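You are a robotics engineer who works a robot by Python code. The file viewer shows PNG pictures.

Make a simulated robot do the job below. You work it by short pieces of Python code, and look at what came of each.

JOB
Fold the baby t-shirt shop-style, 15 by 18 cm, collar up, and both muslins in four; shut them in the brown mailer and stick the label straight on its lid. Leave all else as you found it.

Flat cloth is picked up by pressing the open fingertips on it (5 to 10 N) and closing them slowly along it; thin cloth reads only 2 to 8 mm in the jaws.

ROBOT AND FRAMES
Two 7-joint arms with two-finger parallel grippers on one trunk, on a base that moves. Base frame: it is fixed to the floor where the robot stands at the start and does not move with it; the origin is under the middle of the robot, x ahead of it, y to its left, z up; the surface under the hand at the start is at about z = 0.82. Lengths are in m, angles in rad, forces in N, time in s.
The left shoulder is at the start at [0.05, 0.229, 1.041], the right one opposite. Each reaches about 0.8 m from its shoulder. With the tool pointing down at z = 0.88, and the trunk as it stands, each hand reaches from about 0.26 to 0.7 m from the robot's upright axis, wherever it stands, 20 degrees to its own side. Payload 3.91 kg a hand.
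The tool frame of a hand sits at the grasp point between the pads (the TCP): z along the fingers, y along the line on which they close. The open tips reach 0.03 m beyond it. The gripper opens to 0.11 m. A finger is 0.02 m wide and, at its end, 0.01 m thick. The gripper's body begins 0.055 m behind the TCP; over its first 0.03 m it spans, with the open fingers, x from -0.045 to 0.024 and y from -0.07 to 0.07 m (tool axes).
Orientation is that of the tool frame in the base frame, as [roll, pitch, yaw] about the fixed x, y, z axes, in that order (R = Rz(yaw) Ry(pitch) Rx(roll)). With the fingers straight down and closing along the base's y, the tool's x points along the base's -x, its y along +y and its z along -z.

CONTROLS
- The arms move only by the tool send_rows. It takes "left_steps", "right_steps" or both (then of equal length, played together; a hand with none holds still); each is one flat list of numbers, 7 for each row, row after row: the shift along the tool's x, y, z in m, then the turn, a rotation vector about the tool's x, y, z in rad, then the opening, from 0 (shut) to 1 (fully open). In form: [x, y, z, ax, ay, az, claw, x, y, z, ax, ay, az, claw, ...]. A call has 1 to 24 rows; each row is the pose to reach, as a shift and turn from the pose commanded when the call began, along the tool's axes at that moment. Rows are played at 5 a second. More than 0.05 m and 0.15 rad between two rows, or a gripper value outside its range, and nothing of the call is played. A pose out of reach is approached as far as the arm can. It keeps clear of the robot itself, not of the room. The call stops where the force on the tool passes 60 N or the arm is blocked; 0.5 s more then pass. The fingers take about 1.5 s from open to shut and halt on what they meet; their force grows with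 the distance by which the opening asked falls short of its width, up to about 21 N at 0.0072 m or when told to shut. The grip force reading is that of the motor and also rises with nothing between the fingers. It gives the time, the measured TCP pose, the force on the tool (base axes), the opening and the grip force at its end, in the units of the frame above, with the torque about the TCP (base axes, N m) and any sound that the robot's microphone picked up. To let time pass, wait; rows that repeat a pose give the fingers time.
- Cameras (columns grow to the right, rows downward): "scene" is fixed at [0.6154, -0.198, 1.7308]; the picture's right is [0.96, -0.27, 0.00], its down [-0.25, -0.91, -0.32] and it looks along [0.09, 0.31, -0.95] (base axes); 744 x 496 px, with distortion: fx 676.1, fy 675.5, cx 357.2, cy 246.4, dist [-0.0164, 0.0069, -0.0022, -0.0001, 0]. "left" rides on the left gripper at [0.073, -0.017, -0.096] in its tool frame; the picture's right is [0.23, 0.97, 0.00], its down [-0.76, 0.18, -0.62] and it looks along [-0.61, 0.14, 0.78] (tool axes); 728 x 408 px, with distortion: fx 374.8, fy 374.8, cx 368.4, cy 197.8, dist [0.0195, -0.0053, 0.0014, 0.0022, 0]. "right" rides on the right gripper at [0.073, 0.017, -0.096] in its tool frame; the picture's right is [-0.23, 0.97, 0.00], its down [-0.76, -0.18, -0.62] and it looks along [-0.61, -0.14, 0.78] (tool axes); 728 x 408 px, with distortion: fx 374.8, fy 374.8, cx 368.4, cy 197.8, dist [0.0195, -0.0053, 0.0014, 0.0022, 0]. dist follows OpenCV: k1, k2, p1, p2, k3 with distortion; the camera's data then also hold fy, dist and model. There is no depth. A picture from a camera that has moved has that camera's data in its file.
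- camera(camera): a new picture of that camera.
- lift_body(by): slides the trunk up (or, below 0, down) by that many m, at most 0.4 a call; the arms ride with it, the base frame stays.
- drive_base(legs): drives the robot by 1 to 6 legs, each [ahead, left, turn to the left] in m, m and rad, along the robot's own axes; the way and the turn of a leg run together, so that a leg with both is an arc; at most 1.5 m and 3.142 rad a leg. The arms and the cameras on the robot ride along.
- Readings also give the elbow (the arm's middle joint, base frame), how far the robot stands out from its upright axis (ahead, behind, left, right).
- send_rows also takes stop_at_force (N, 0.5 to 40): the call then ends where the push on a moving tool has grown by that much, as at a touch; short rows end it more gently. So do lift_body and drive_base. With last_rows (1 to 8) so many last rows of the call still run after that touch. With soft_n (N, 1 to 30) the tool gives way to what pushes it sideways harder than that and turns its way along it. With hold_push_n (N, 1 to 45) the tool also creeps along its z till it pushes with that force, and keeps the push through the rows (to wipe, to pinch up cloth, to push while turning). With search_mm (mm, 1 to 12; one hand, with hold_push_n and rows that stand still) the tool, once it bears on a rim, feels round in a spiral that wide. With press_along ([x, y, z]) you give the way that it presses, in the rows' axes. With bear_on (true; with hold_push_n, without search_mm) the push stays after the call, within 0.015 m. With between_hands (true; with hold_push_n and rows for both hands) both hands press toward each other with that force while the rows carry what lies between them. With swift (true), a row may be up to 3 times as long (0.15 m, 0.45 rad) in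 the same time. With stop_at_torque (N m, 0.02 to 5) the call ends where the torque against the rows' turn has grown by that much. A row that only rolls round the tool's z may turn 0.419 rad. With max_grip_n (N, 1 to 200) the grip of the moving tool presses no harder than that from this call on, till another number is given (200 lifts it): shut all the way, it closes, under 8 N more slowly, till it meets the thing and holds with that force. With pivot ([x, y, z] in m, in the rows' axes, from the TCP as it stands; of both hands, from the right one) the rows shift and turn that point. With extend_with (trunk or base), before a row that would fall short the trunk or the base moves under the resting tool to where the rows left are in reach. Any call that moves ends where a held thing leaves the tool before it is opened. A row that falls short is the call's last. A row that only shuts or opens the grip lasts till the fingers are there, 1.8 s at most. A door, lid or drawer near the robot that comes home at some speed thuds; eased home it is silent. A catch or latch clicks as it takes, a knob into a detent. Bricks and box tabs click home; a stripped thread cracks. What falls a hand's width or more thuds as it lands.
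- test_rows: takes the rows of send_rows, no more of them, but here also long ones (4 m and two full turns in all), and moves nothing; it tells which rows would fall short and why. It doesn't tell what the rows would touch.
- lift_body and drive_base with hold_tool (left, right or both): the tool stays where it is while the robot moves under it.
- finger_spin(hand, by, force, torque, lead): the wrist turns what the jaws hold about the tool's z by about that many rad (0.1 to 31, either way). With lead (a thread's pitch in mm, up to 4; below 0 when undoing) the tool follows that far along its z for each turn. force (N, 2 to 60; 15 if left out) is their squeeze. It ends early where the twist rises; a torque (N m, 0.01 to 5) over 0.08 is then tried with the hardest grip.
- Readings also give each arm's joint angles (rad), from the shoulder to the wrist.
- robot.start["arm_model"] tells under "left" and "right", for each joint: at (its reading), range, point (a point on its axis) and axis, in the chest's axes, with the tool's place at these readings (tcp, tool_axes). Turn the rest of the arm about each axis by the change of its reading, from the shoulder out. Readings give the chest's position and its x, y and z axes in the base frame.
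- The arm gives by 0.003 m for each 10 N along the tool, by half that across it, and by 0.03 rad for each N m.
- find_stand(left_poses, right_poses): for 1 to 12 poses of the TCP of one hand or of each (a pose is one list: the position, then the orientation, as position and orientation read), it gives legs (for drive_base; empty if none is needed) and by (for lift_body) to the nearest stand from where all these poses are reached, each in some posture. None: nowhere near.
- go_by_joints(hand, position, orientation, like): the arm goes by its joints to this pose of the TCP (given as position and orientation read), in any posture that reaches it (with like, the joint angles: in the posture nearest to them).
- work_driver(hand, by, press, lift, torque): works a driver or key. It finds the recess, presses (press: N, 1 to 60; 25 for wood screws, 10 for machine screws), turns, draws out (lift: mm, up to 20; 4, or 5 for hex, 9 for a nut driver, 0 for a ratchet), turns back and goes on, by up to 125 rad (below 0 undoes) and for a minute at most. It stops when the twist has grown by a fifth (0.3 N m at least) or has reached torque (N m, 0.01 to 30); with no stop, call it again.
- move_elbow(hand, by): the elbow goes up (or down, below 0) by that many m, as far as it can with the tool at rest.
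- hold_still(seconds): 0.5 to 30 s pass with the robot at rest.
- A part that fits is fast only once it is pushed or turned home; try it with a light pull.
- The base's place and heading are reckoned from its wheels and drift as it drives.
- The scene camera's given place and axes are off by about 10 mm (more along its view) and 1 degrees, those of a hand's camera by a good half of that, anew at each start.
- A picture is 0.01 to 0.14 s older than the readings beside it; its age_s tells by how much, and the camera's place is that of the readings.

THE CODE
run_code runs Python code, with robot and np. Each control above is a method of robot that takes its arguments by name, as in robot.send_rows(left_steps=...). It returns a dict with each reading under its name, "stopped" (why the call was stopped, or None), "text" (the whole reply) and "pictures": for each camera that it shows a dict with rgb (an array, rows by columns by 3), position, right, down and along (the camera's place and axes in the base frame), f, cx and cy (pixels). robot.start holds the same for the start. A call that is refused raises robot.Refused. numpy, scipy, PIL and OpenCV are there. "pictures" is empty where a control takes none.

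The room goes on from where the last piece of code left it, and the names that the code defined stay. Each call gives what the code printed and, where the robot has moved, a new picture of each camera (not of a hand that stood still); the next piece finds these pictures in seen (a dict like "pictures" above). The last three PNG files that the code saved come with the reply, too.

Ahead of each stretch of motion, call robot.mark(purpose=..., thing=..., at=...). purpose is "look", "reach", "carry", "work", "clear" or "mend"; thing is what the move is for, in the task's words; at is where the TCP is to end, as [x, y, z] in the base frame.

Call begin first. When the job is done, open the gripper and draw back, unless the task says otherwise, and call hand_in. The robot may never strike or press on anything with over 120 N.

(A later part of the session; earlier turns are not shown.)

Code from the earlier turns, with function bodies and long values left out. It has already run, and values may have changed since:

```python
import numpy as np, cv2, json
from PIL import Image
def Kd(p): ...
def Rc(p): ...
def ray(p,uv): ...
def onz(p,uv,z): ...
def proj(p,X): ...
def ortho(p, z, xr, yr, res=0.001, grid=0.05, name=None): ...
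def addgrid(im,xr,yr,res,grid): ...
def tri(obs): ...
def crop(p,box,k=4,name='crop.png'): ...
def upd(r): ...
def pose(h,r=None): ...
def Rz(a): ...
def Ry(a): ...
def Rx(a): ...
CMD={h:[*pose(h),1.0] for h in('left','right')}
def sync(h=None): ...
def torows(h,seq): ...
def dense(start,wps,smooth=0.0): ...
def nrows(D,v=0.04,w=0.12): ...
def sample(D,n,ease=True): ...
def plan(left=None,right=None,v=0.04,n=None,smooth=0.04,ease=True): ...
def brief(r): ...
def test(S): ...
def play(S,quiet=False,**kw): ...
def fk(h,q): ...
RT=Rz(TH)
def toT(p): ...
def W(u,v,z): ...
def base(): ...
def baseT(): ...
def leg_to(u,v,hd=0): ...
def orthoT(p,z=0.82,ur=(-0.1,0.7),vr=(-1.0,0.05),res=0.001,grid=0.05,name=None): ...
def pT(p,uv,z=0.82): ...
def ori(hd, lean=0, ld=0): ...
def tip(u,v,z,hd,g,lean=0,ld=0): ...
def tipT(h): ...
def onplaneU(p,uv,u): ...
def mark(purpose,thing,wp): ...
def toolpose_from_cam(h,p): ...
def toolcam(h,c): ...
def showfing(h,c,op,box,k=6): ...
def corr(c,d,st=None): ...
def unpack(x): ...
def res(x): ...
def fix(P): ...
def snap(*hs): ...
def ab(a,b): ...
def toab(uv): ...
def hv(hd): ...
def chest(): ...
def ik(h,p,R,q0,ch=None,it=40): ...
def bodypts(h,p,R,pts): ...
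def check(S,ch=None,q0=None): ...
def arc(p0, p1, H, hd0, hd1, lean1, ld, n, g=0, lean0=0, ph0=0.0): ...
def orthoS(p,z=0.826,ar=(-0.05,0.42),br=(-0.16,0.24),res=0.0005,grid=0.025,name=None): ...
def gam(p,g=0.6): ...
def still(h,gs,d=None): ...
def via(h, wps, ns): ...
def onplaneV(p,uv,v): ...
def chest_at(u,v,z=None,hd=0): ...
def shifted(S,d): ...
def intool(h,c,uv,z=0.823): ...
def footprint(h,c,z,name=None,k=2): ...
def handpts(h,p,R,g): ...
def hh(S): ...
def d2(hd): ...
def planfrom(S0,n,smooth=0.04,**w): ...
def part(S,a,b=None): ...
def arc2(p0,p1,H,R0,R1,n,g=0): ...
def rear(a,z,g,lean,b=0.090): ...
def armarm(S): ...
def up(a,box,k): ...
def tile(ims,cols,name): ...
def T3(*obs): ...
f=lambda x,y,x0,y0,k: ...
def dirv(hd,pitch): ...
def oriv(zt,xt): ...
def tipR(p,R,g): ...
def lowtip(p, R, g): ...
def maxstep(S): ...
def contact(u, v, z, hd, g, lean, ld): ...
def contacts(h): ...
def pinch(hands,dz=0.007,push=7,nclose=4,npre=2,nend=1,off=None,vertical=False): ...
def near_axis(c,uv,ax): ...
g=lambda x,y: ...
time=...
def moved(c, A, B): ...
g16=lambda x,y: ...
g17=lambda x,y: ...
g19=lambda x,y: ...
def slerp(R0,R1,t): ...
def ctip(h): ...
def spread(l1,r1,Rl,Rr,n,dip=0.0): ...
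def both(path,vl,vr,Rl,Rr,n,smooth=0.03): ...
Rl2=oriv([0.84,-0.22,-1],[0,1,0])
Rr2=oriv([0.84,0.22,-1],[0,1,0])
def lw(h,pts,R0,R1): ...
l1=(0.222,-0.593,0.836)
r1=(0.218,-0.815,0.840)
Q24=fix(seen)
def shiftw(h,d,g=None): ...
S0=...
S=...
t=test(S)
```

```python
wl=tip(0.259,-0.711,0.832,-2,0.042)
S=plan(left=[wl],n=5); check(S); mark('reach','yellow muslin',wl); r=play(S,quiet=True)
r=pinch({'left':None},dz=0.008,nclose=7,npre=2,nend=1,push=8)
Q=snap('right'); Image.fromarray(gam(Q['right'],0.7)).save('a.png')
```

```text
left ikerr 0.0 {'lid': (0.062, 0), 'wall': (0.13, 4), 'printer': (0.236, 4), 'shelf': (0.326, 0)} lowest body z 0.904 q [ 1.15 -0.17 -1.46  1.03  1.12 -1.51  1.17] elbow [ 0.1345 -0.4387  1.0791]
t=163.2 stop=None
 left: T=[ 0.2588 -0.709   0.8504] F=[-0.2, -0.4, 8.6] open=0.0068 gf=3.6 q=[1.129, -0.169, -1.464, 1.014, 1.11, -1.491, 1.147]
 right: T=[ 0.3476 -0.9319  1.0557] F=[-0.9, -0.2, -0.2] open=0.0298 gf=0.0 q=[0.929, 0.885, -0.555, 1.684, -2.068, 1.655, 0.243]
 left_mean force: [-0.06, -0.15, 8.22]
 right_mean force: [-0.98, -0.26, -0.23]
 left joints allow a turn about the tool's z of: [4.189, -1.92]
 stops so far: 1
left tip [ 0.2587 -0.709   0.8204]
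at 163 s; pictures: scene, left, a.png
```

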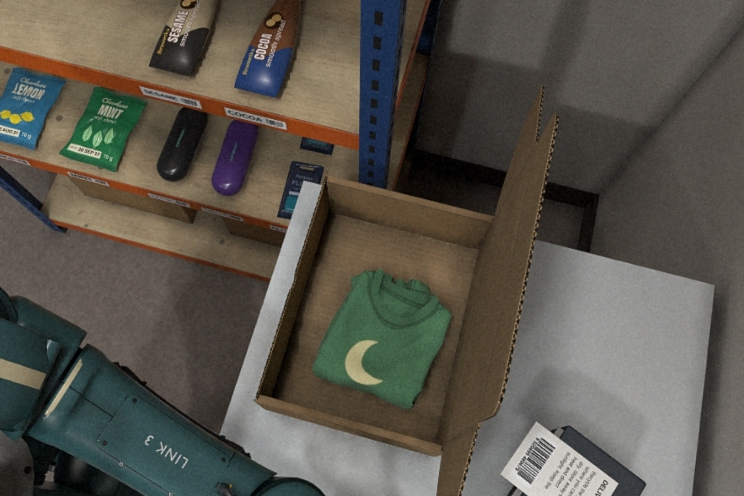

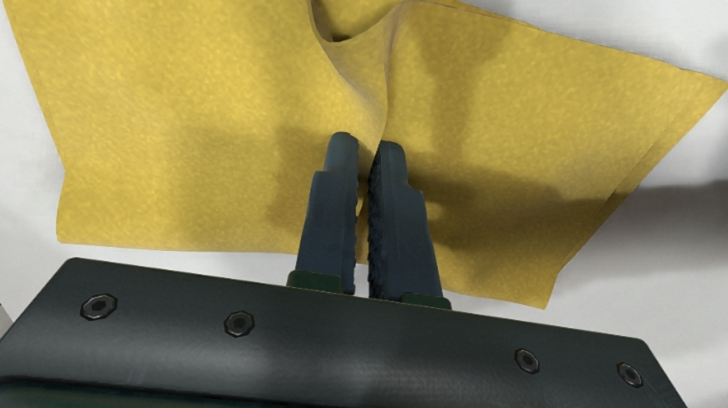

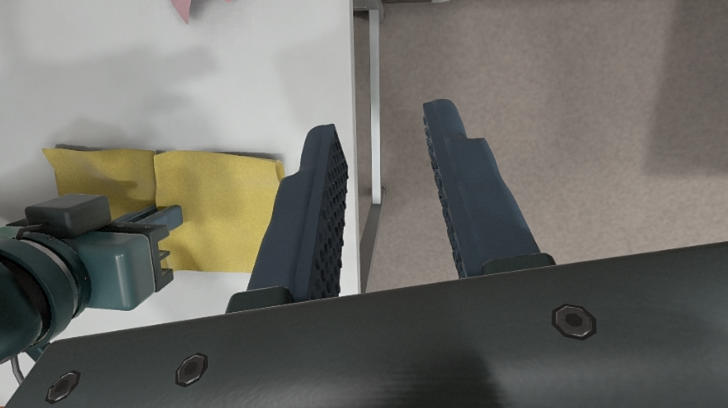

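```python
wl=tip(0.255,-0.705,0.965,-2,0)
S=plan(left=[wl],n=9); mark('work','yellow muslin',wl); r=play(S); time.sleep(0.5)
Q26=snap('left','right'); tile([up(gam(Q26['right'],0.7),(0,100,300,330),3)],1,'a.png')
```

```text
t=165.4 stop=None
 left: T=[ 0.2551 -0.7049  0.9914] F=[-0.3, -0.4, -0.7] open=0.0022 gf=20.6 q=[1.332, -0.133, -1.309, 1.208, 1.244, -1.761, 1.255]
 right: T=[ 0.348  -0.932   1.0554] F=[-0.8, -0.5, -0.1] open=0.0298 gf=0.0 q=[0.929, 0.885, -0.555, 1.684, -2.068, 1.655, 0.243]
 left joints allow a turn about the tool's z of: [4.189, -1.92]
 stops so far: 1
at 166 s; pictures: scene, left, a.png
```

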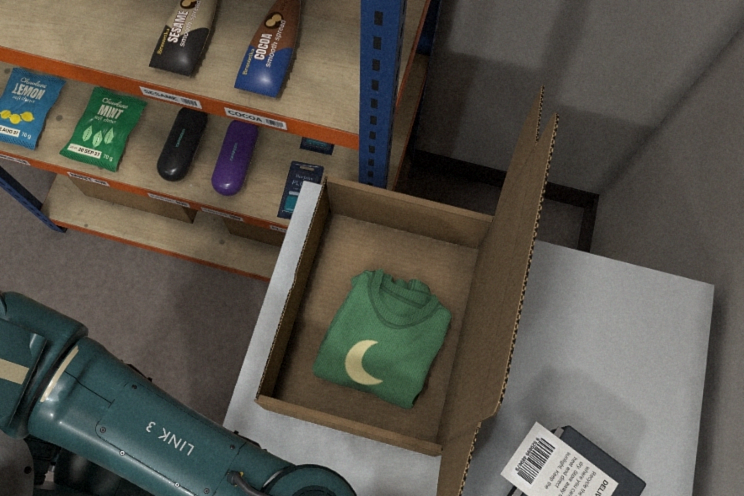

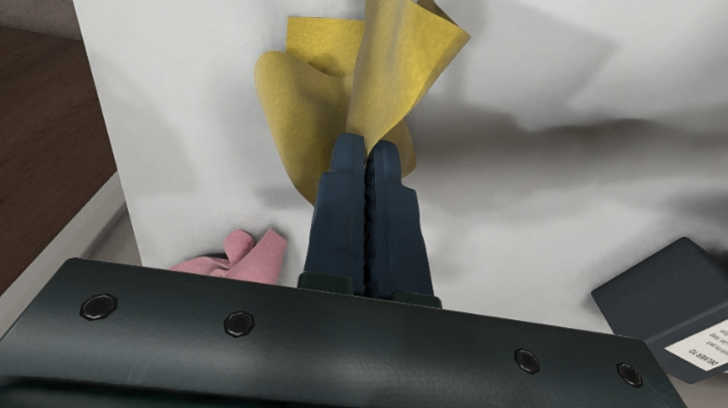

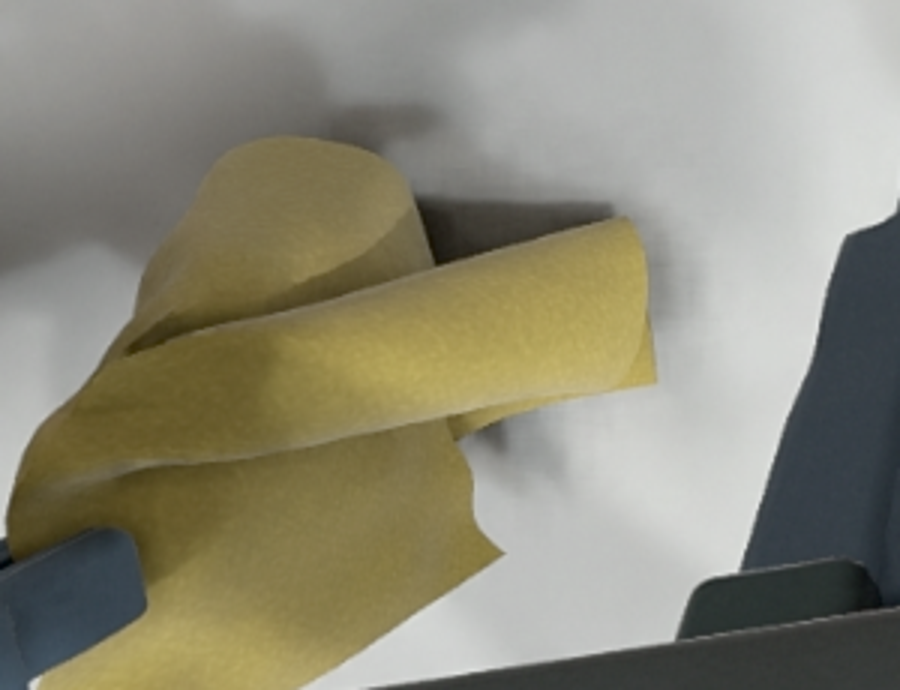

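```python
tile([up(gam(Q26['left'],0.7),(230,0,500,230),3.2),up(gam(Q26['right'],0.7),(0,100,300,360),2.8)],2,'a.png')
T3((Q26['right'],(168,284)),(Q26['left'],(471,37)))
T3((Q26['right'],(218.5,227)),(Q26['left'],(288,17)))
T3((Q26['right'],(209,172)),(Q26['left'],(262,55)))
o=np.array(Q26['right']['position']); r_=ray(Q26['right'],(168,284))[0]
for t in np.arange(0.28,0.46,0.03): print(toT(o+t*r_),proj(Q26['left'],o+t*r_))
o=np.array(Q26['left']['position']); r_=ray(Q26['left'],(471,37))[0]
for t in np.arange(0.12,0.3,0.03): print('L',toT(o+t*r_),proj(Q26['right'],o+t*r_))
```

```text
[ 0.2091 -0.6756  0.8549] [[-36.2, -8.9], [-41.4, -43.0]]
[ 0.2472 -0.7543  0.8231] [[2.6, 2.3], [3.2, 5.0]]
[ 0.2904 -0.7616  0.822 ] [[15.3, 15.6], [15.2, 26.9]]
[ 0.2589 -0.7883  0.9593] [[146.7079 127.7305]]
[ 0.2467 -0.7721  0.9372] [[207.2677  83.1076]]
[ 0.2345 -0.7559  0.9151] [[259.0487  44.7924]]
[ 0.2223 -0.7397  0.893 ] [[303.9444  11.4401]]
[ 0.21   -0.7235  0.8709] [[343.3254 -17.91  ]]
[ 0.1978 -0.7073  0.8489] [[378.2021 -43.9644]]
L [ 0.1992 -0.684   0.9779] [[ 13.0351 373.8918]]
L [ 0.2053 -0.6751  0.9499] [[ 38.8929 338.7674]]
L [ 0.2115 -0.6661  0.922 ] [[ 60.2348 309.8363]]
L [ 0.2176 -0.6571  0.894 ] [[ 78.1265 285.6043]]
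L [ 0.2238 -0.6481  0.8661] [[ 93.3326 265.0149]]
L [ 0.2299 -0.6391  0.8381] [[106.4118 247.3036]]
at 166 s; pictures: a.png
```

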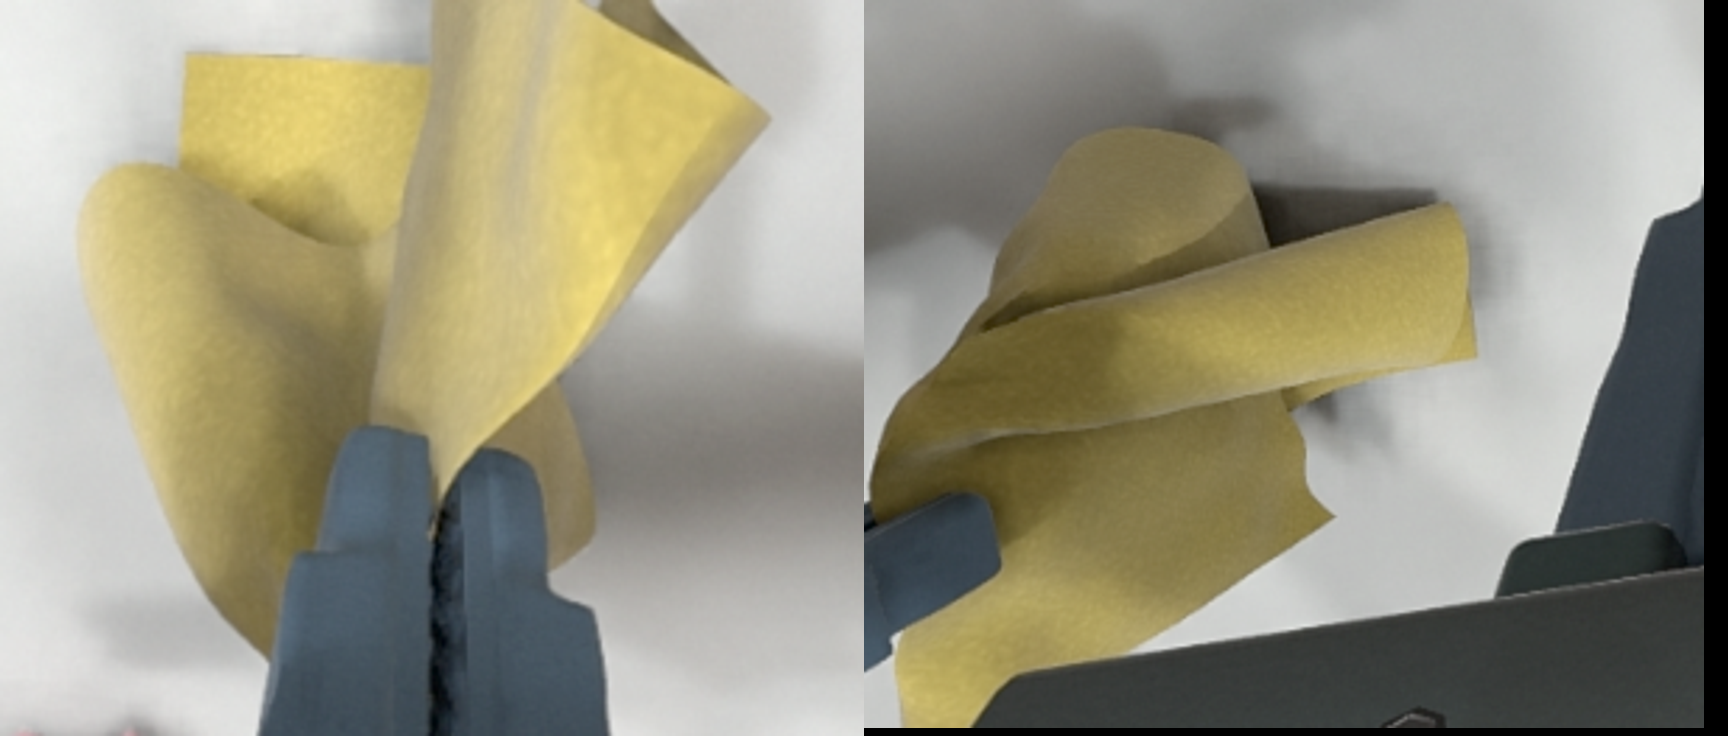

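```python
S0={'left':via('left',[tip(0.25,-0.66,0.93,-10,0),tip(0.245,-0.605,0.875,-20,0),tip(0.245,-0.60,0.875,-20,0.04)],[3,3,3])}
S=planfrom(S0,12,left=[tip(0.24,-0.575,0.93,-30,0.05,15,-60),tip(0.215,-0.535,1.0,-60,0.05,55,-60)])
S['right']=sample(dense(tuple(CMD['right']),[tip(0.29,-0.88,1.0,-100,0.028,15,30),tip(0.245,-0.765,0.92,-45,0.028)],0.04),21)
armarm(S); check(S); maxstep(S); t=test(S)
if 'every row' in t['text']:
    mark('mend','yellow muslin',S['right'][-1]); r=play(S); Q27=snap('left','right')
    orthoT(Q27['right'],z=0.822,ur=(0.15,0.4),vr=(-0.85,-0.55),res=0.0004,grid=0.025,name='a.png')
```

```text
arm-arm min 0.126 at 0
left ikerr 0.0 {'lid': (0.041, 20), 'wall': (0.095, 20), 'printer': (0.175, 10), 'shelf': (0.067, 20)} lowest body z 0.947 q [ 0.96  1.06 -1.19  2.33  1.03 -0.71  0.26] elbow [ 0.0028 -0.1047  1.1097]
right ikerr 0.0001 {'lid': (0.272, 20), 'wall': (0.368, 20), 'printer': (0.341, 20), 'shelf': (0.705, 20)} lowest body z 0.992 q [ 0.99  0.66 -1.03  1.85 -1.97  1.83 -1.35] elbow [ 0.0721 -1.0009  1.0698]
left maxstep 0.026 0.114
right maxstep 0.018 0.12
every row is in reach
t=170.5 stop=None
 left: T=[ 0.2022 -0.5144  1.0145] F=[0.1, -0.4, -0.6] open=0.0484 gf=0.1 q=[0.951, 1.052, -1.194, 2.334, 1.014, -0.717, 0.274]
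 right: T=[ 0.2451 -0.7652  0.9482] F=[-0.5, -0.5, -0.1] open=0.0298 gf=0.0 q=[1.084, 0.691, -1.152, 1.841, -1.902, 1.761, -1.319]
 left joints allow a turn about the tool's z of: [4.887, -3.491]
 right joints allow a turn about the tool's z of: [4.363, -1.745]
 stops so far: 1
at 170 s; pictures: scene, right, left, a.png
```

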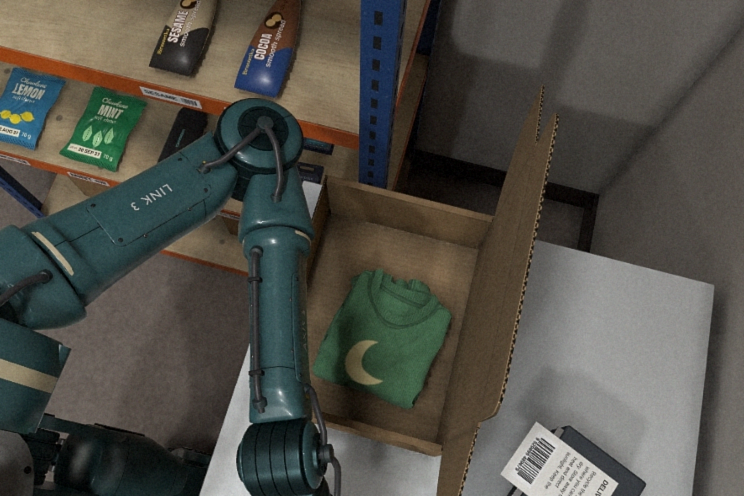

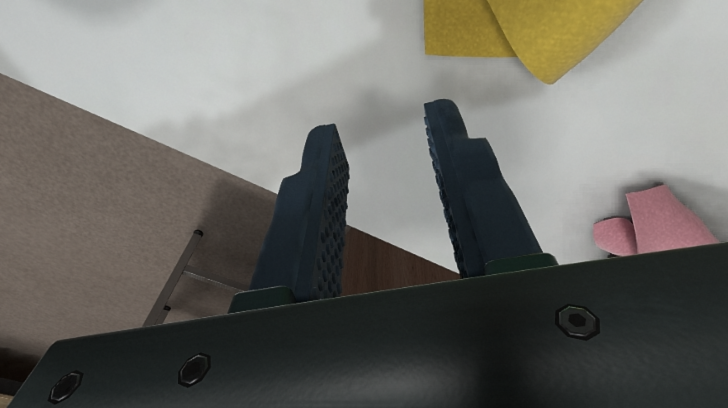

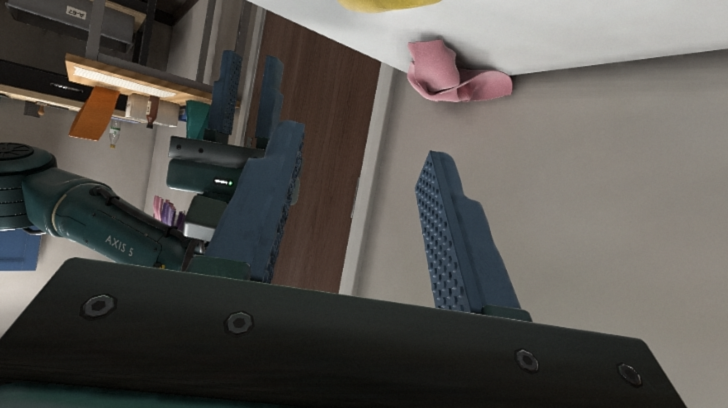

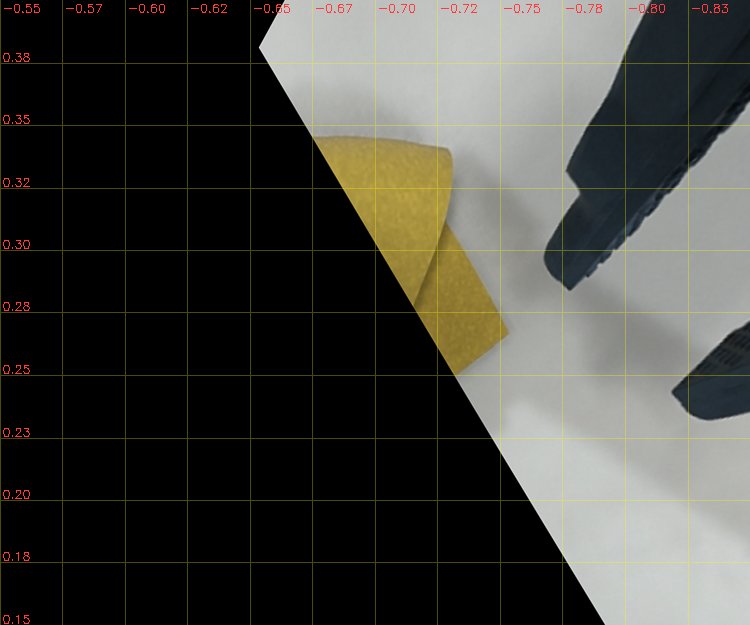

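```python
cc_=pT(Q27['right'],(425.5,54.5),0.821)[:2]; print(cc_)
g0=cc_+0.019*d2(86)
w=tip(*g0,0.836,0,0.025)
S=plan(right=[tip(*g0,0.87,-8,0.025),w],n=9,smooth=0.02); armarm(S); check(S); maxstep(S)
mark('mend','yellow muslin',w); r=play(S); Q=snap('right'); footprint('right',Q['right'],0.821,'a.png');
```

```text
[ 0.2677 -0.7537]
arm-arm min 0.122 at 3
right ikerr 0.0001 {'lid': (0.255, 6), 'wall': (0.335, 8), 'printer': (0.279, 8), 'shelf': (0.705, 1)} lowest body z 0.908 q [ 1.05  0.57 -1.32  1.63 -2.    1.55 -2.15] elbow [ 0.0909 -0.9765  1.0711]
right maxstep 0.022 0.102
t=172.6 stop=None
 left: T=[ 0.2024 -0.5142  1.0146] F=[0.1, -0.3, -0.6] open=0.0484 gf=0.0 q=[0.951, 1.052, -1.194, 2.334, 1.014, -0.716, 0.274]
 right: T=[ 0.2683 -0.7349  0.864 ] F=[-0.2, -0.4, 0.0] open=0.0239 gf=0.1 q=[1.061, 0.569, -1.337, 1.62, -1.993, 1.548, -2.143]
 right joints allow a turn about the tool's z of: [5.585, -0.873]
 stops so far: 1
at 173 s; pictures: scene, right, a.png
```

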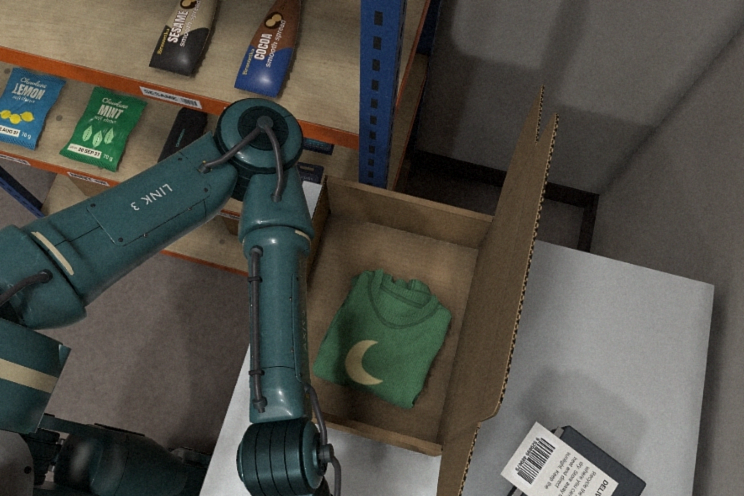

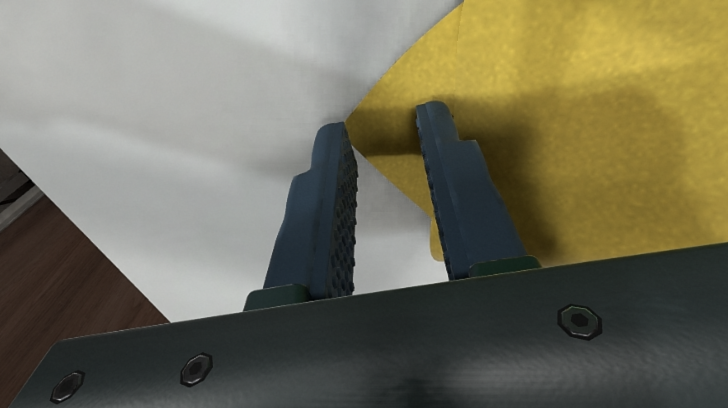

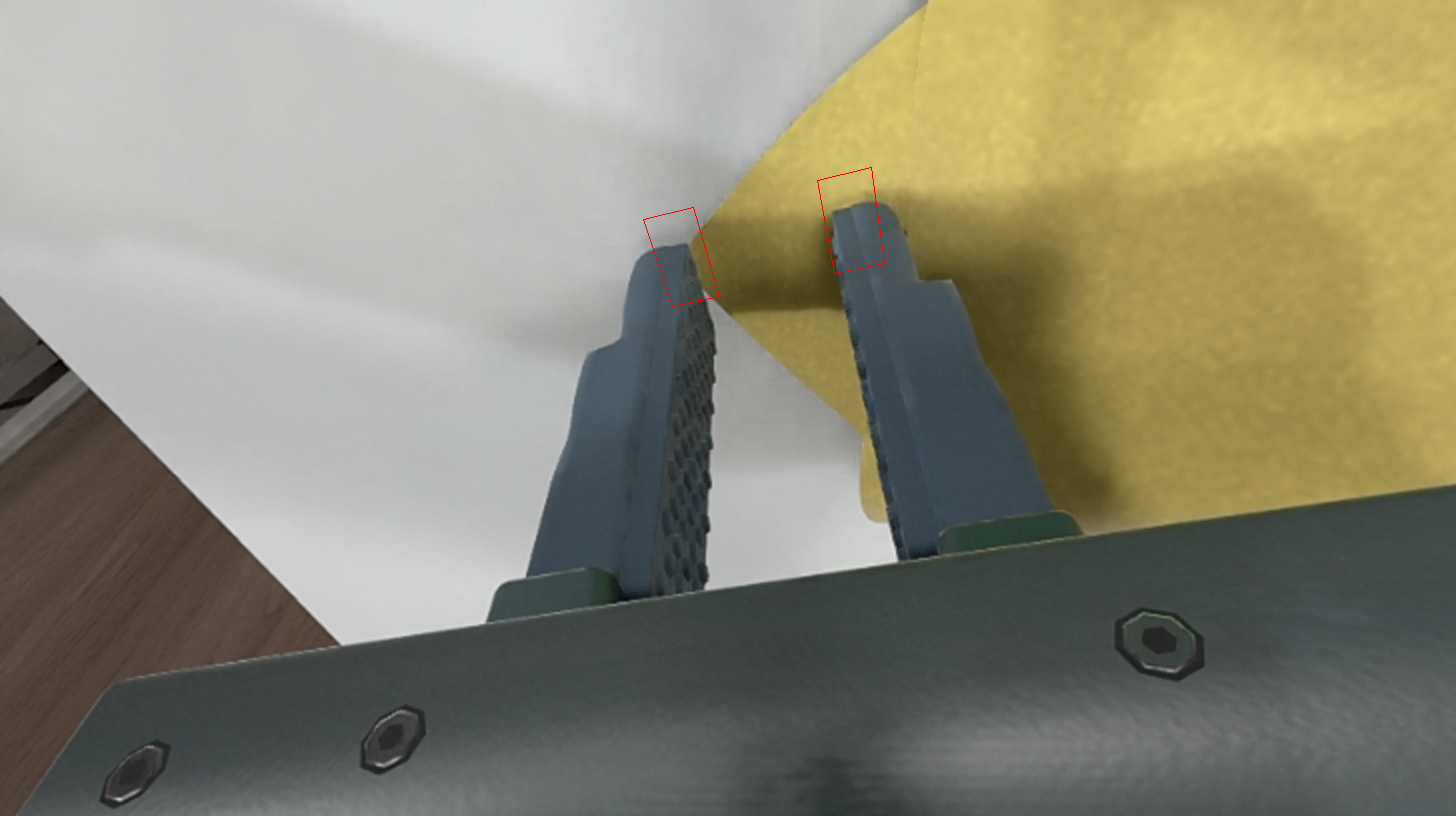

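```python
r=pinch({'right':90},dz=0.009,nclose=4,off={'right':0.001*hv(90)})
if r['right_opening']>0.001:
    wr=[tip(0.28,-0.715,0.97,-12,0,10,60),tip(0.31,-0.73,1.12,-40,0,32,45),tip(0.33,-0.745,1.24,-60,0,48,30)]
    S=plan(right=wr,n=18,smooth=0.05); armarm(S); check(S); maxstep(S); t=test(S)
    if 'every row' in t['text']:
        mark('mend','yellow muslin',wr[-1]); r=play(S); time.sleep(1.0); Q28=snap('left','right'); Rb=pose('right')
        Image.fromarray(up(gam(Q28['left'],0.7),(240,20,500,310),3.5)[::-1,::-1]).save('a.png')
```

```text
t=174.4 stop=None
 left: T=[ 0.2018 -0.5143  1.0149] F=[0.2, -0.3, -0.5] open=0.0484 gf=0.2 q=[0.951, 1.052, -1.194, 2.334, 1.014, -0.716, 0.274]
 right: T=[ 0.2687 -0.7237  0.856 ] F=[-1.0, -1.8, 7.6] open=0.0022 gf=21.4 q=[1.052, 0.538, -1.347, 1.595, -2.011, 1.532, -2.133]
 right joints allow a turn about the tool's z of: [5.585, -0.873]
 stops so far: 1
right tip [ 0.2687 -0.7238  0.826 ]
arm-arm min 0.126 at 2
right ikerr 0.0001 {'lid': (0.244, 2), 'wall': (0.324, 0), 'printer': (0.269, 0), 'shelf': (0.699, 0)} lowest body z 0.905 q [ 1.45  0.75 -0.75  1.92 -1.86  1.57 -1.09] elbow [ 0.0872 -1.0266  1.1865]
right maxstep 0.032 0.097
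every row is in reach
t=178.5 stop=None
 left: T=[ 0.2024 -0.5142  1.0146] F=[0.2, -0.2, -0.5] open=0.0484 gf=0.0 q=[0.976, 1.058, -1.222, 2.334, 1.011, -0.703, 0.284]
 right: T=[ 0.3117 -0.7561  1.2563] F=[-1.6, -0.3, -0.8] open=0.0022 gf=21.0 q=[1.443, 0.754, -0.756, 1.92, -1.857, 1.573, -1.086]
 right joints allow a turn about the tool's z of: [4.189, -1.92]
 stops so far: 1
at 180 s; pictures: scene, right, a.png
```

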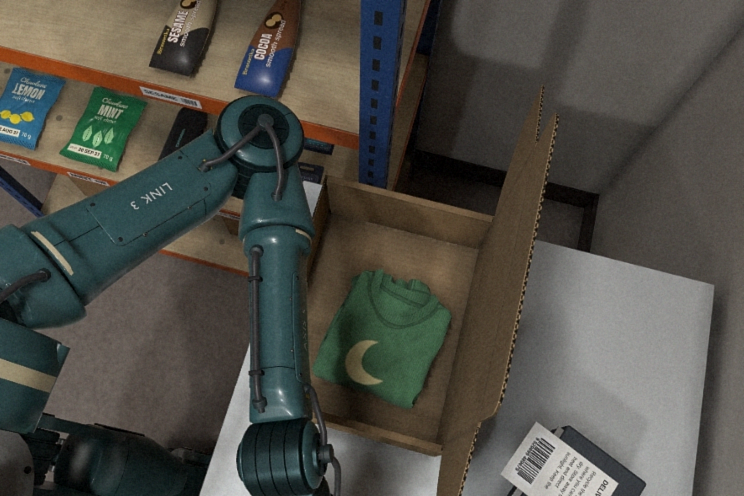

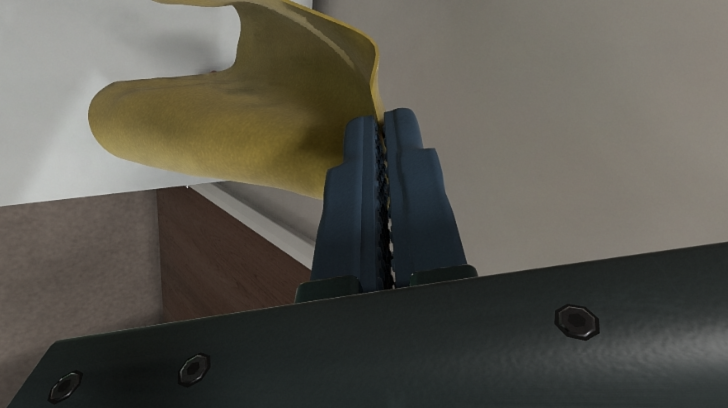

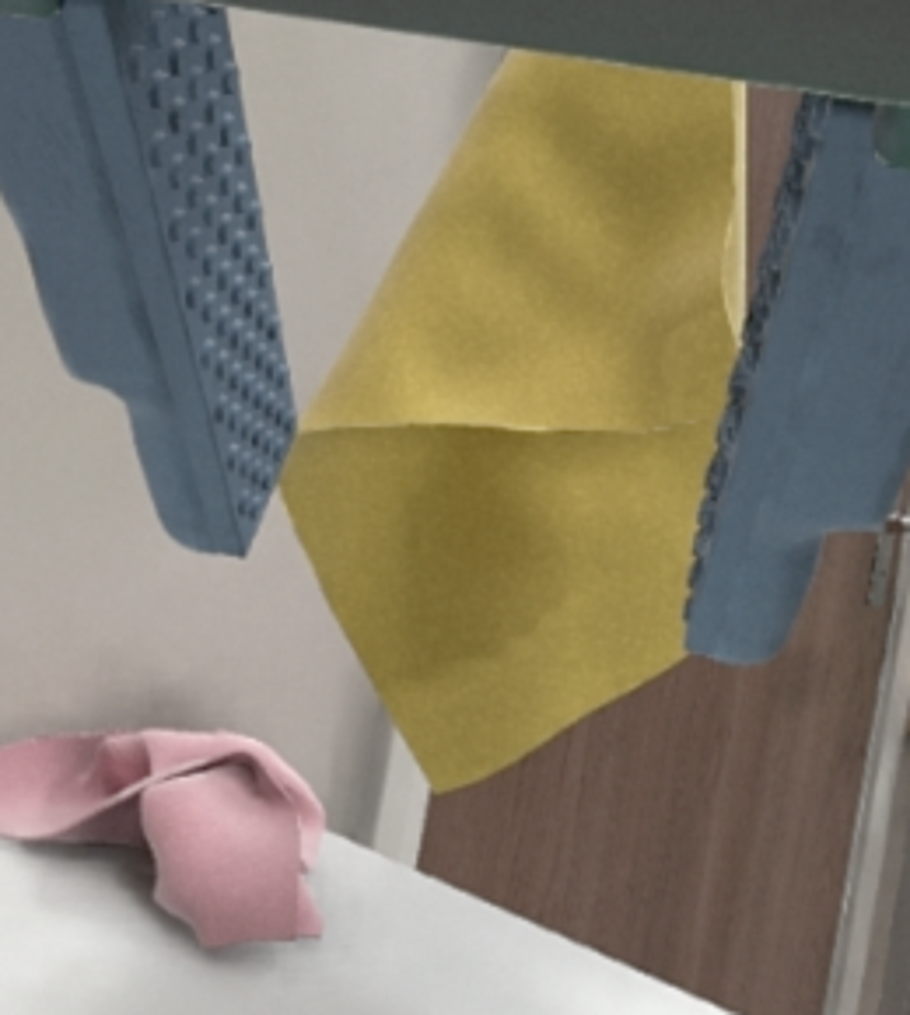

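```python
g28=lambda x,y:(500-x/3.5-0.5,310-y/3.5-0.5)
T3((Q28['left'],g28(748,418)),(Q28['right'],(150,0)))
T3((Q28['left'],g28(432,793)),(Q28['right'],(170,80)))
for z in (1.0,1.02): print(pT(Q28['right'],[(150,0),(200,7),(238,10),(240,40),(228,68),(110,85),(88,115),(120,160)],z)[:,:2].tolist())
o=np.array(Q28['left']['position']); r_=ray(Q28['left'],g28(748,418))[0]
for t in np.arange(0.28,0.42,0.03): print(toT(o+t*r_),proj(Q28['right'],o+t*r_))
Image.fromarray(up(gam(Q28['right'],0.6),(70,0,420,220),3.5)).save('a.png')
```

```text
[ 0.2954 -0.7057  1.0348] [[24.0, 12.6], [-40.1, 11.2]]
[ 0.3762 -0.7489  0.8983] [[-0.1, -0.1], [0.2, -0.1]]
[[0.3286, -0.6902], [0.364, -0.6869], [0.3955, -0.6822], [0.398, -0.7052], [0.3877, -0.7295], [0.3007, -0.7515], [0.2864, -0.7731], [0.3038, -0.8062]]
[[0.3224, -0.6925], [0.3556, -0.6894], [0.3852, -0.685], [0.3875, -0.7067], [0.3778, -0.7294], [0.2962, -0.7501], [0.2828, -0.7704], [0.2991, -0.8014]]
[ 0.2489 -0.6628  1.0234] [[ -11.6894 -102.7572]]
[ 0.2622 -0.6896  1.0253] [[ 30.8293 -34.8478]]
[ 0.2755 -0.7164  1.0273] [[67.5911 23.4874]]
[ 0.2888 -0.7432  1.0293] [[99.449  73.9305]]
[ 0.3022 -0.77    1.0313] [[127.233  117.9311]]
at 180 s; pictures: a.png
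```

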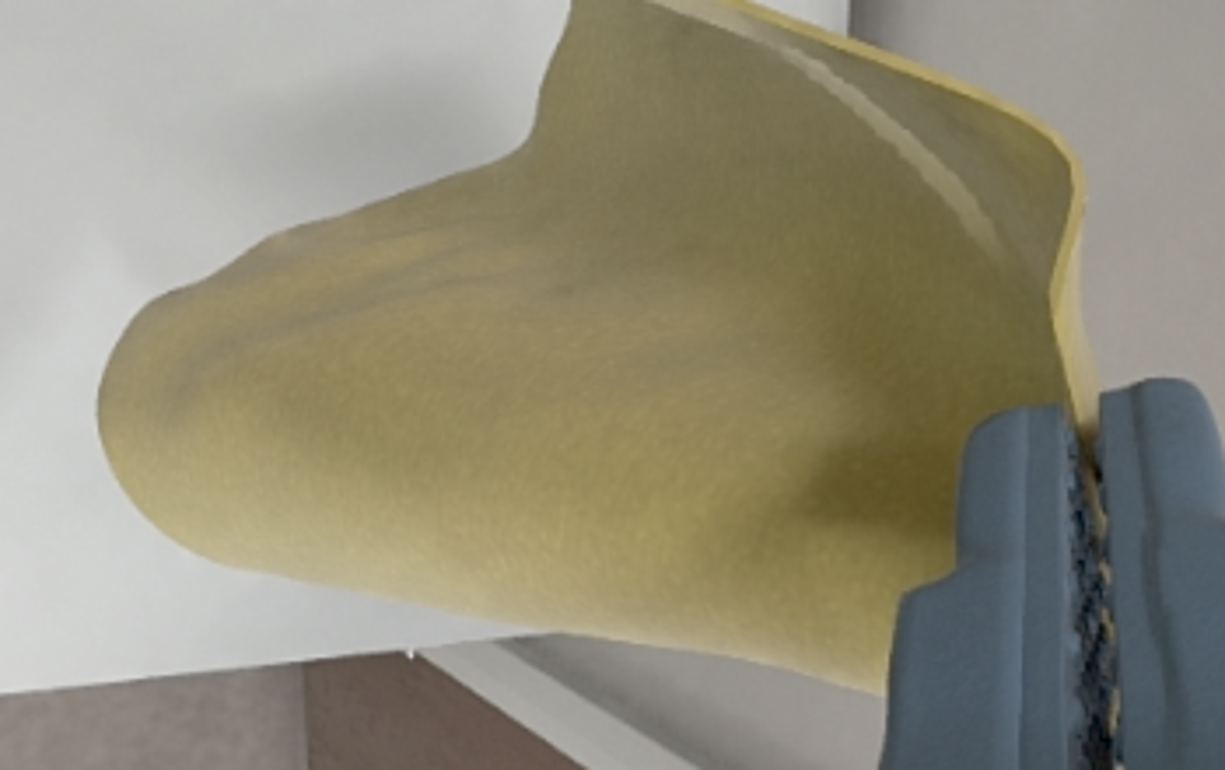

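```python
RB=oriv(dirv(-40,25),[0,0,-1]); Be=np.array([0.311,-0.68,1.015])
S=plan(right=[tip(0.33,-0.775,1.23,-100,0,48,-10)],left=[tipR(Be+[0,0,0.012]-0.08*dirv(-40,0),RB,0.032)],n=10); armarm(S); check(S); maxstep(S); t=test(S)
if 'every row' in t['text']:
    mark('mend','yellow muslin',S['left'][-1]); r=play(S); time.sleep(2.0); Q29=snap('left','right')
    Image.fromarray(up(gam(Q29['left'],0.7),(200,0,540,310),3.2)[::-1,::-1]).save('a.png'); Image.fromarray(gam(Q29['right'],0.7)).save('b.png'); print(proj(Q29['left'],W(*Be)))
```

```text
arm-arm min 0.203 at 9
left ikerr 0.0 {'lid': (0.044, 0), 'wall': (0.037, 9), 'printer': (0.202, 0), 'shelf': (0.07, 0)} lowest body z 0.962 q [ 0.83  0.56 -1.16  2.3   0.24 -1.13  0.86] elbow [ 0.0661 -0.218   1.0219]
right ikerr 0.0 {'lid': (0.322, 9), 'wall': (0.516, 9), 'printer': (0.505, 9), 'shelf': (0.701, 9)} lowest body z 1.128 q [ 1.57  0.62 -0.95  1.98 -2.22  1.96 -0.42] elbow [ 0.1142 -0.9926  1.2131]
left maxstep 0.012 0.045
right maxstep 0.002 0.081
every row is in reach
t=186.6 stop=None
 left: T=[ 0.2282 -0.6111  1.0364] F=[0.2, -0.1, -0.6] open=0.0332 gf=0.0 q=[0.806, 0.548, -1.152, 2.297, 0.234, -1.145, 0.85]
 right: T=[ 0.3095 -0.7719  1.2462] F=[-1.4, -0.7, -0.6] open=0.0022 gf=20.9 q=[1.717, 0.696, -1.148, 1.979, -2.108, 1.829, -0.335]
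 left joints allow a turn about the tool's z of: [5.585, -2.269]
 right joints allow a turn about the tool's z of: [3.491, -2.793]
 stops so far: 1
[[351.6577 126.4022]]
at 189 s; pictures: scene, right, left, a.png, b.png
```

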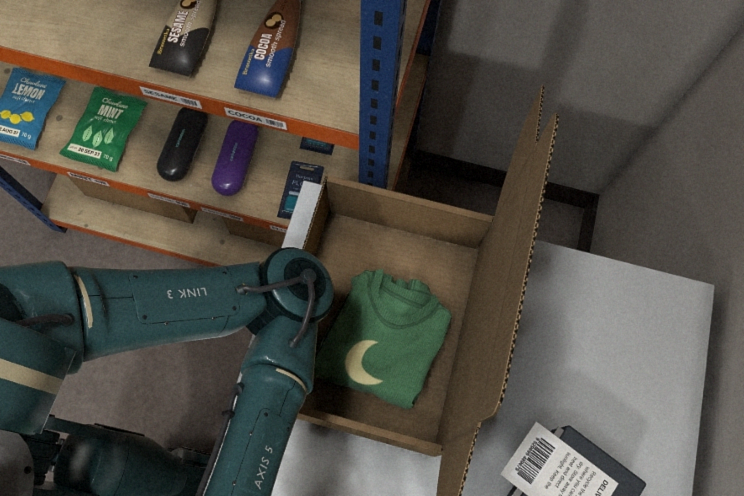

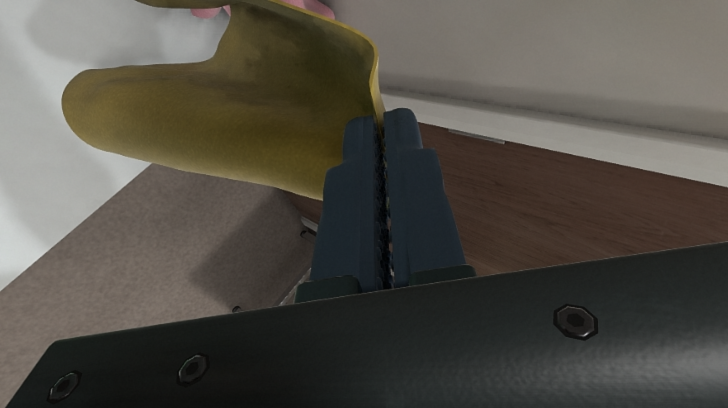

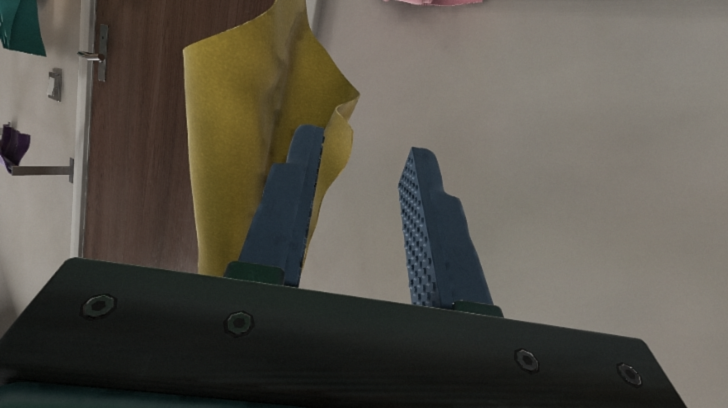

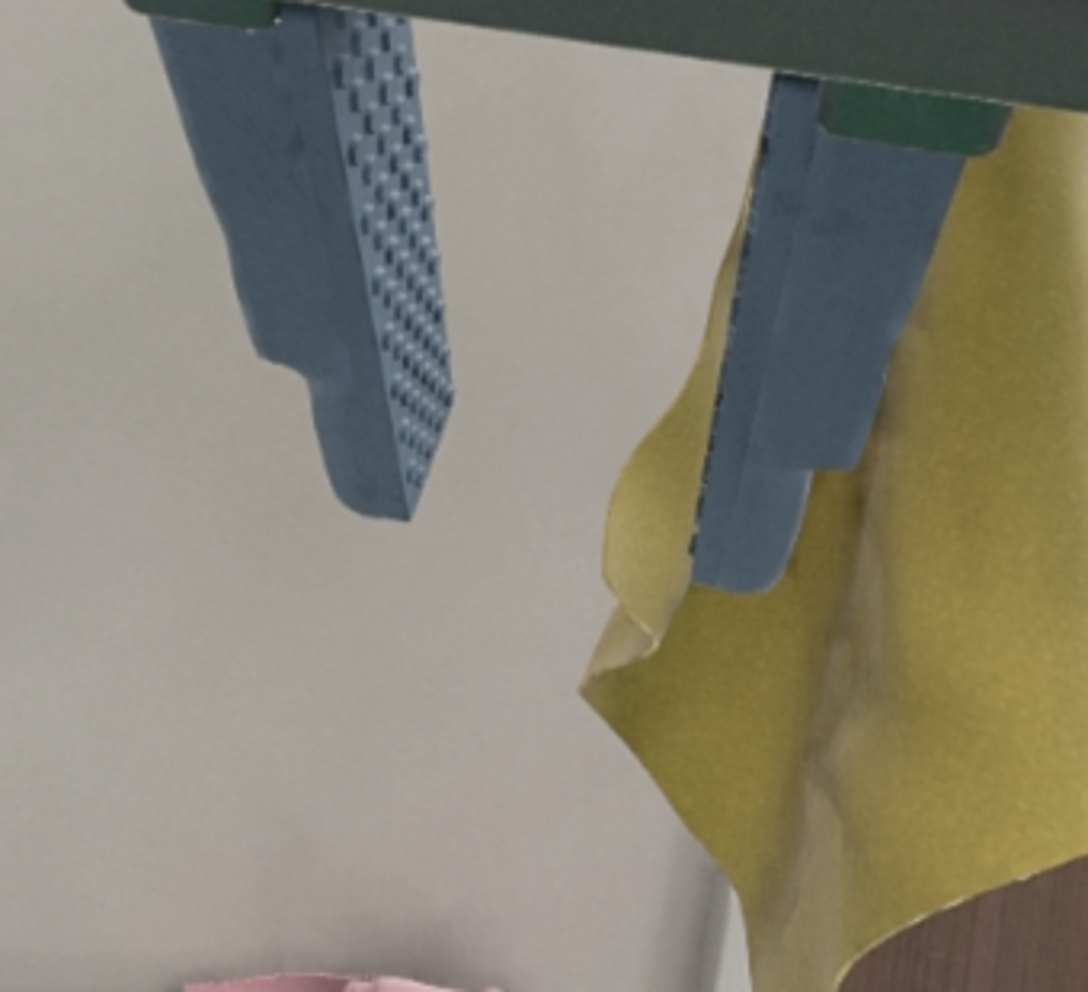

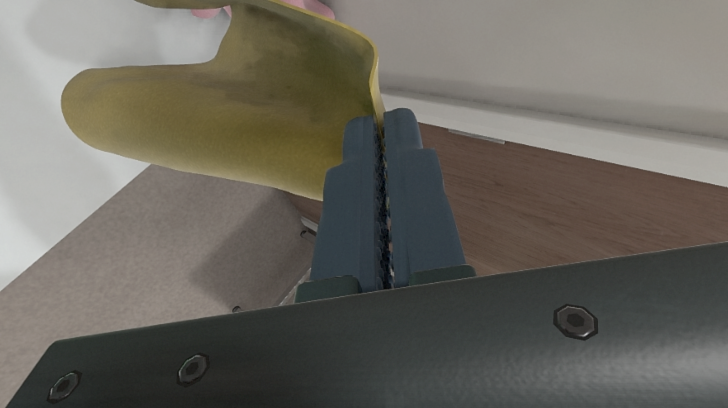

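```python
g29=lambda x,y:(540-x/3.2-0.5,310-y/3.2-0.5)
v28=moved(Q28['left'],Rb,pose('right'))
Bc=T3((v28,g28(748,418)),(Q29['left'],g29(603,572)))
T3((v28,g28(290,445)),(Q29['left'],g29(580,690)))
Bc=0.5*Bc+0.5*np.array([0.311,-0.68,1.017]); Bc[2]=1.017; print(Bc)
w1=tipR(Bc+0.004*dirv(-130,0)+[0,0,0.005]+0.022*dirv(-40,0),RB,0.036); w2=tipR(Bc+0.002*dirv(-130,0)+[0,0,0.005]+0.022*dirv(-40,0),RB,0)
S={'left':via('left',[w1,w2,w2],[7,3,1])}; check(S); mark('mend','yellow muslin',w2); r=play(S)
Q30=snap('left','right'); Image.fromarray(up(gam(Q30['left'],0.7),(240,0,500,310),3.5)[::-1,::-1]).save('a.png'); print(np.linalg.norm(tipT('left')-tipT('right')))
```

```text
[ 0.3166 -0.6839  1.0163] [[-0.4, 2.1], [0.4, -2.7]]
[ 0.4248 -0.7614  0.9894] [[-0.1, 0.5], [0.1, -0.5]]
[ 0.3138 -0.682   1.017 ]
left ikerr 0.0 {'lid': (0.09, 10), 'wall': (0.035, 0), 'printer': (0.234, 10), 'shelf': (0.192, 0)} lowest body z 0.959 q [ 0.93  0.31 -1.17  1.9   0.28 -1.01  0.78] elbow [ 0.1054 -0.2907  1.0278]
t=192.6 stop=None
 left: T=[ 0.3082 -0.6807  1.0306] F=[0.0, -0.2, -0.6] open=0.0015 gf=20.7 q=[0.93, 0.304, -1.176, 1.894, 0.278, -1.019, 0.785]
 right: T=[ 0.3095 -0.7718  1.2463] F=[-1.4, -0.9, -0.4] open=0.0022 gf=20.4 q=[1.719, 0.696, -1.147, 1.977, -2.107, 1.829, -0.339]
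 left joints allow a turn about the tool's z of: [5.585, -1.92]
 stops so far: 1
0.2224245714843573
at 193 s; pictures: scene, left, a.png
```

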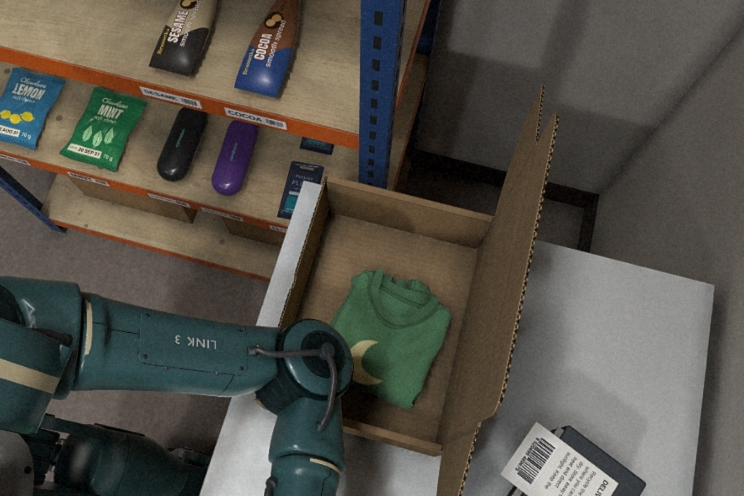

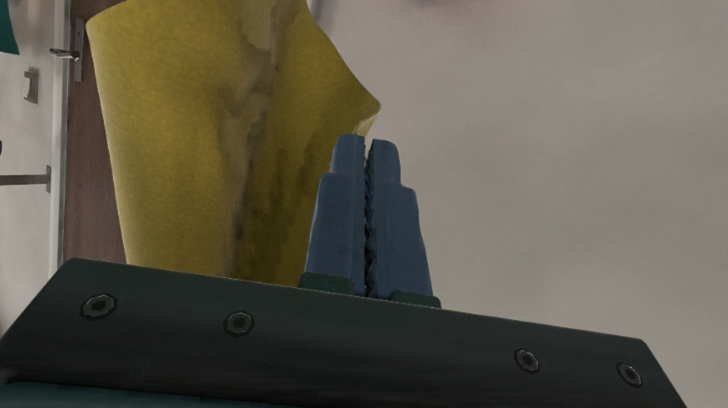

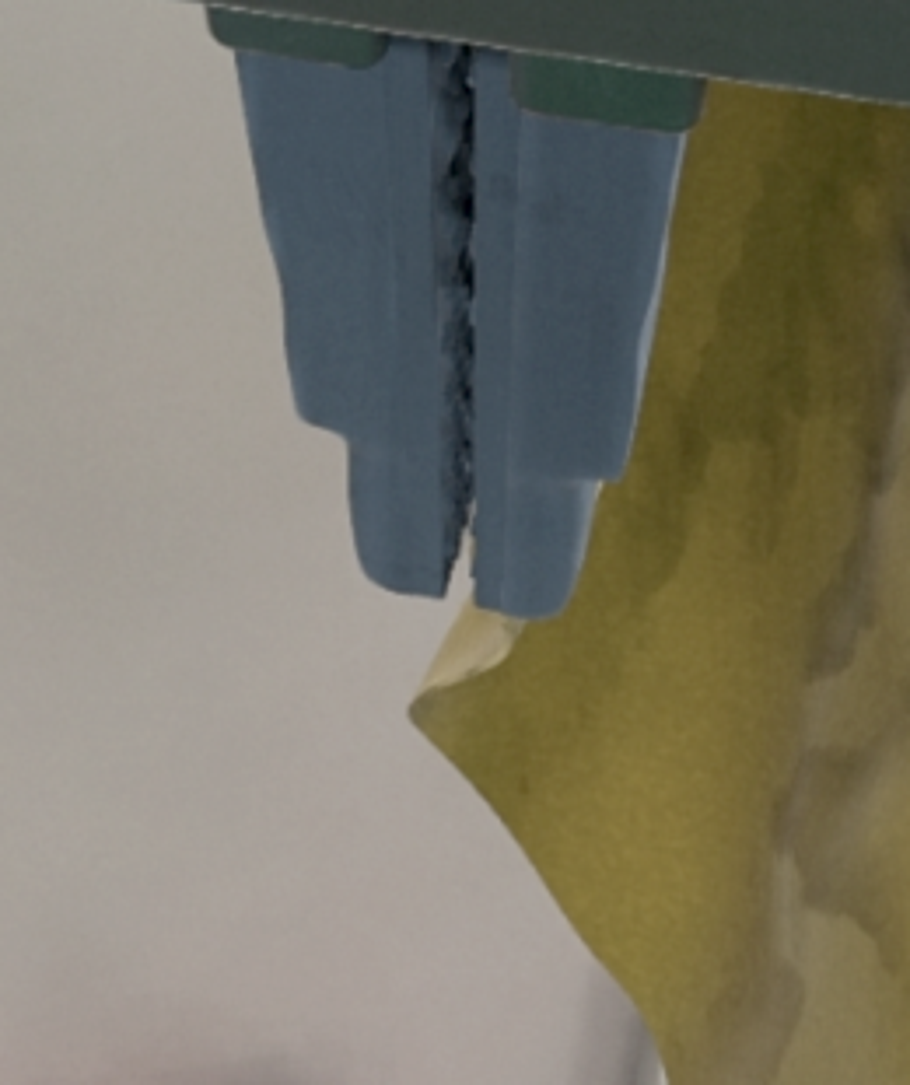

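```python
Rl=oriv([0.2,-0.3,-1],[0,1,0]); Rr=oriv([0.2,0.45,-1],[0,1,0])
S=spread([0.175,-0.575,1.10],[0.175,-0.79,1.10],Rl,Rr,16,0.012); armarm(S); check(S); maxstep(S); t=test(S)
if 'every row' in t['text']:
    mark('work','yellow muslin',S['left'][-1]); r=play(S); time.sleep(0.8); Q31=snap('left','right')
```

```text
arm-arm min 0.161 at 0
left ikerr 0.0001 {'lid': (0.075, 15), 'wall': (0.052, 0), 'printer': (0.234, 0), 'shelf': (0.184, 9)} lowest body z 0.973 q [ 1.53  0.51 -1.15  2.13  1.55 -1.65  0.02] elbow [ 0.1399 -0.2325  1.1986]
right ikerr 0.0 {'lid': (0.324, 0), 'wall': (0.518, 0), 'printer': (0.507, 0), 'shelf': (0.704, 0)} lowest body z 1.118 q [ 1.3   1.19 -0.89  2.24 -1.33  1.51 -0.56] elbow [-0.021  -1.1061  1.1779]
left maxstep 0.018 0.095
right maxstep 0.017 0.068
every row is in reach
t=197.1 stop=None
 left: T=[ 0.169  -0.5674  1.1253] F=[0.3, -0.3, -0.7] open=0.0015 gf=21.2 q=[1.513, 0.496, -1.141, 2.131, 1.536, -1.669, 0.023]
 right: T=[ 0.1702 -0.8021  1.1239] F=[-0.9, -0.3, 0.1] open=0.0022 gf=21.0 q=[1.382, 1.218, -1.002, 2.238, -1.314, 1.466, -0.579]
 left joints allow a turn about the tool's z of: [2.967, -2.967]
 right joints allow a turn about the tool's z of: [3.491, -2.443]
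 stops so far: 1
at 198 s; pictures: scene, right, left
```

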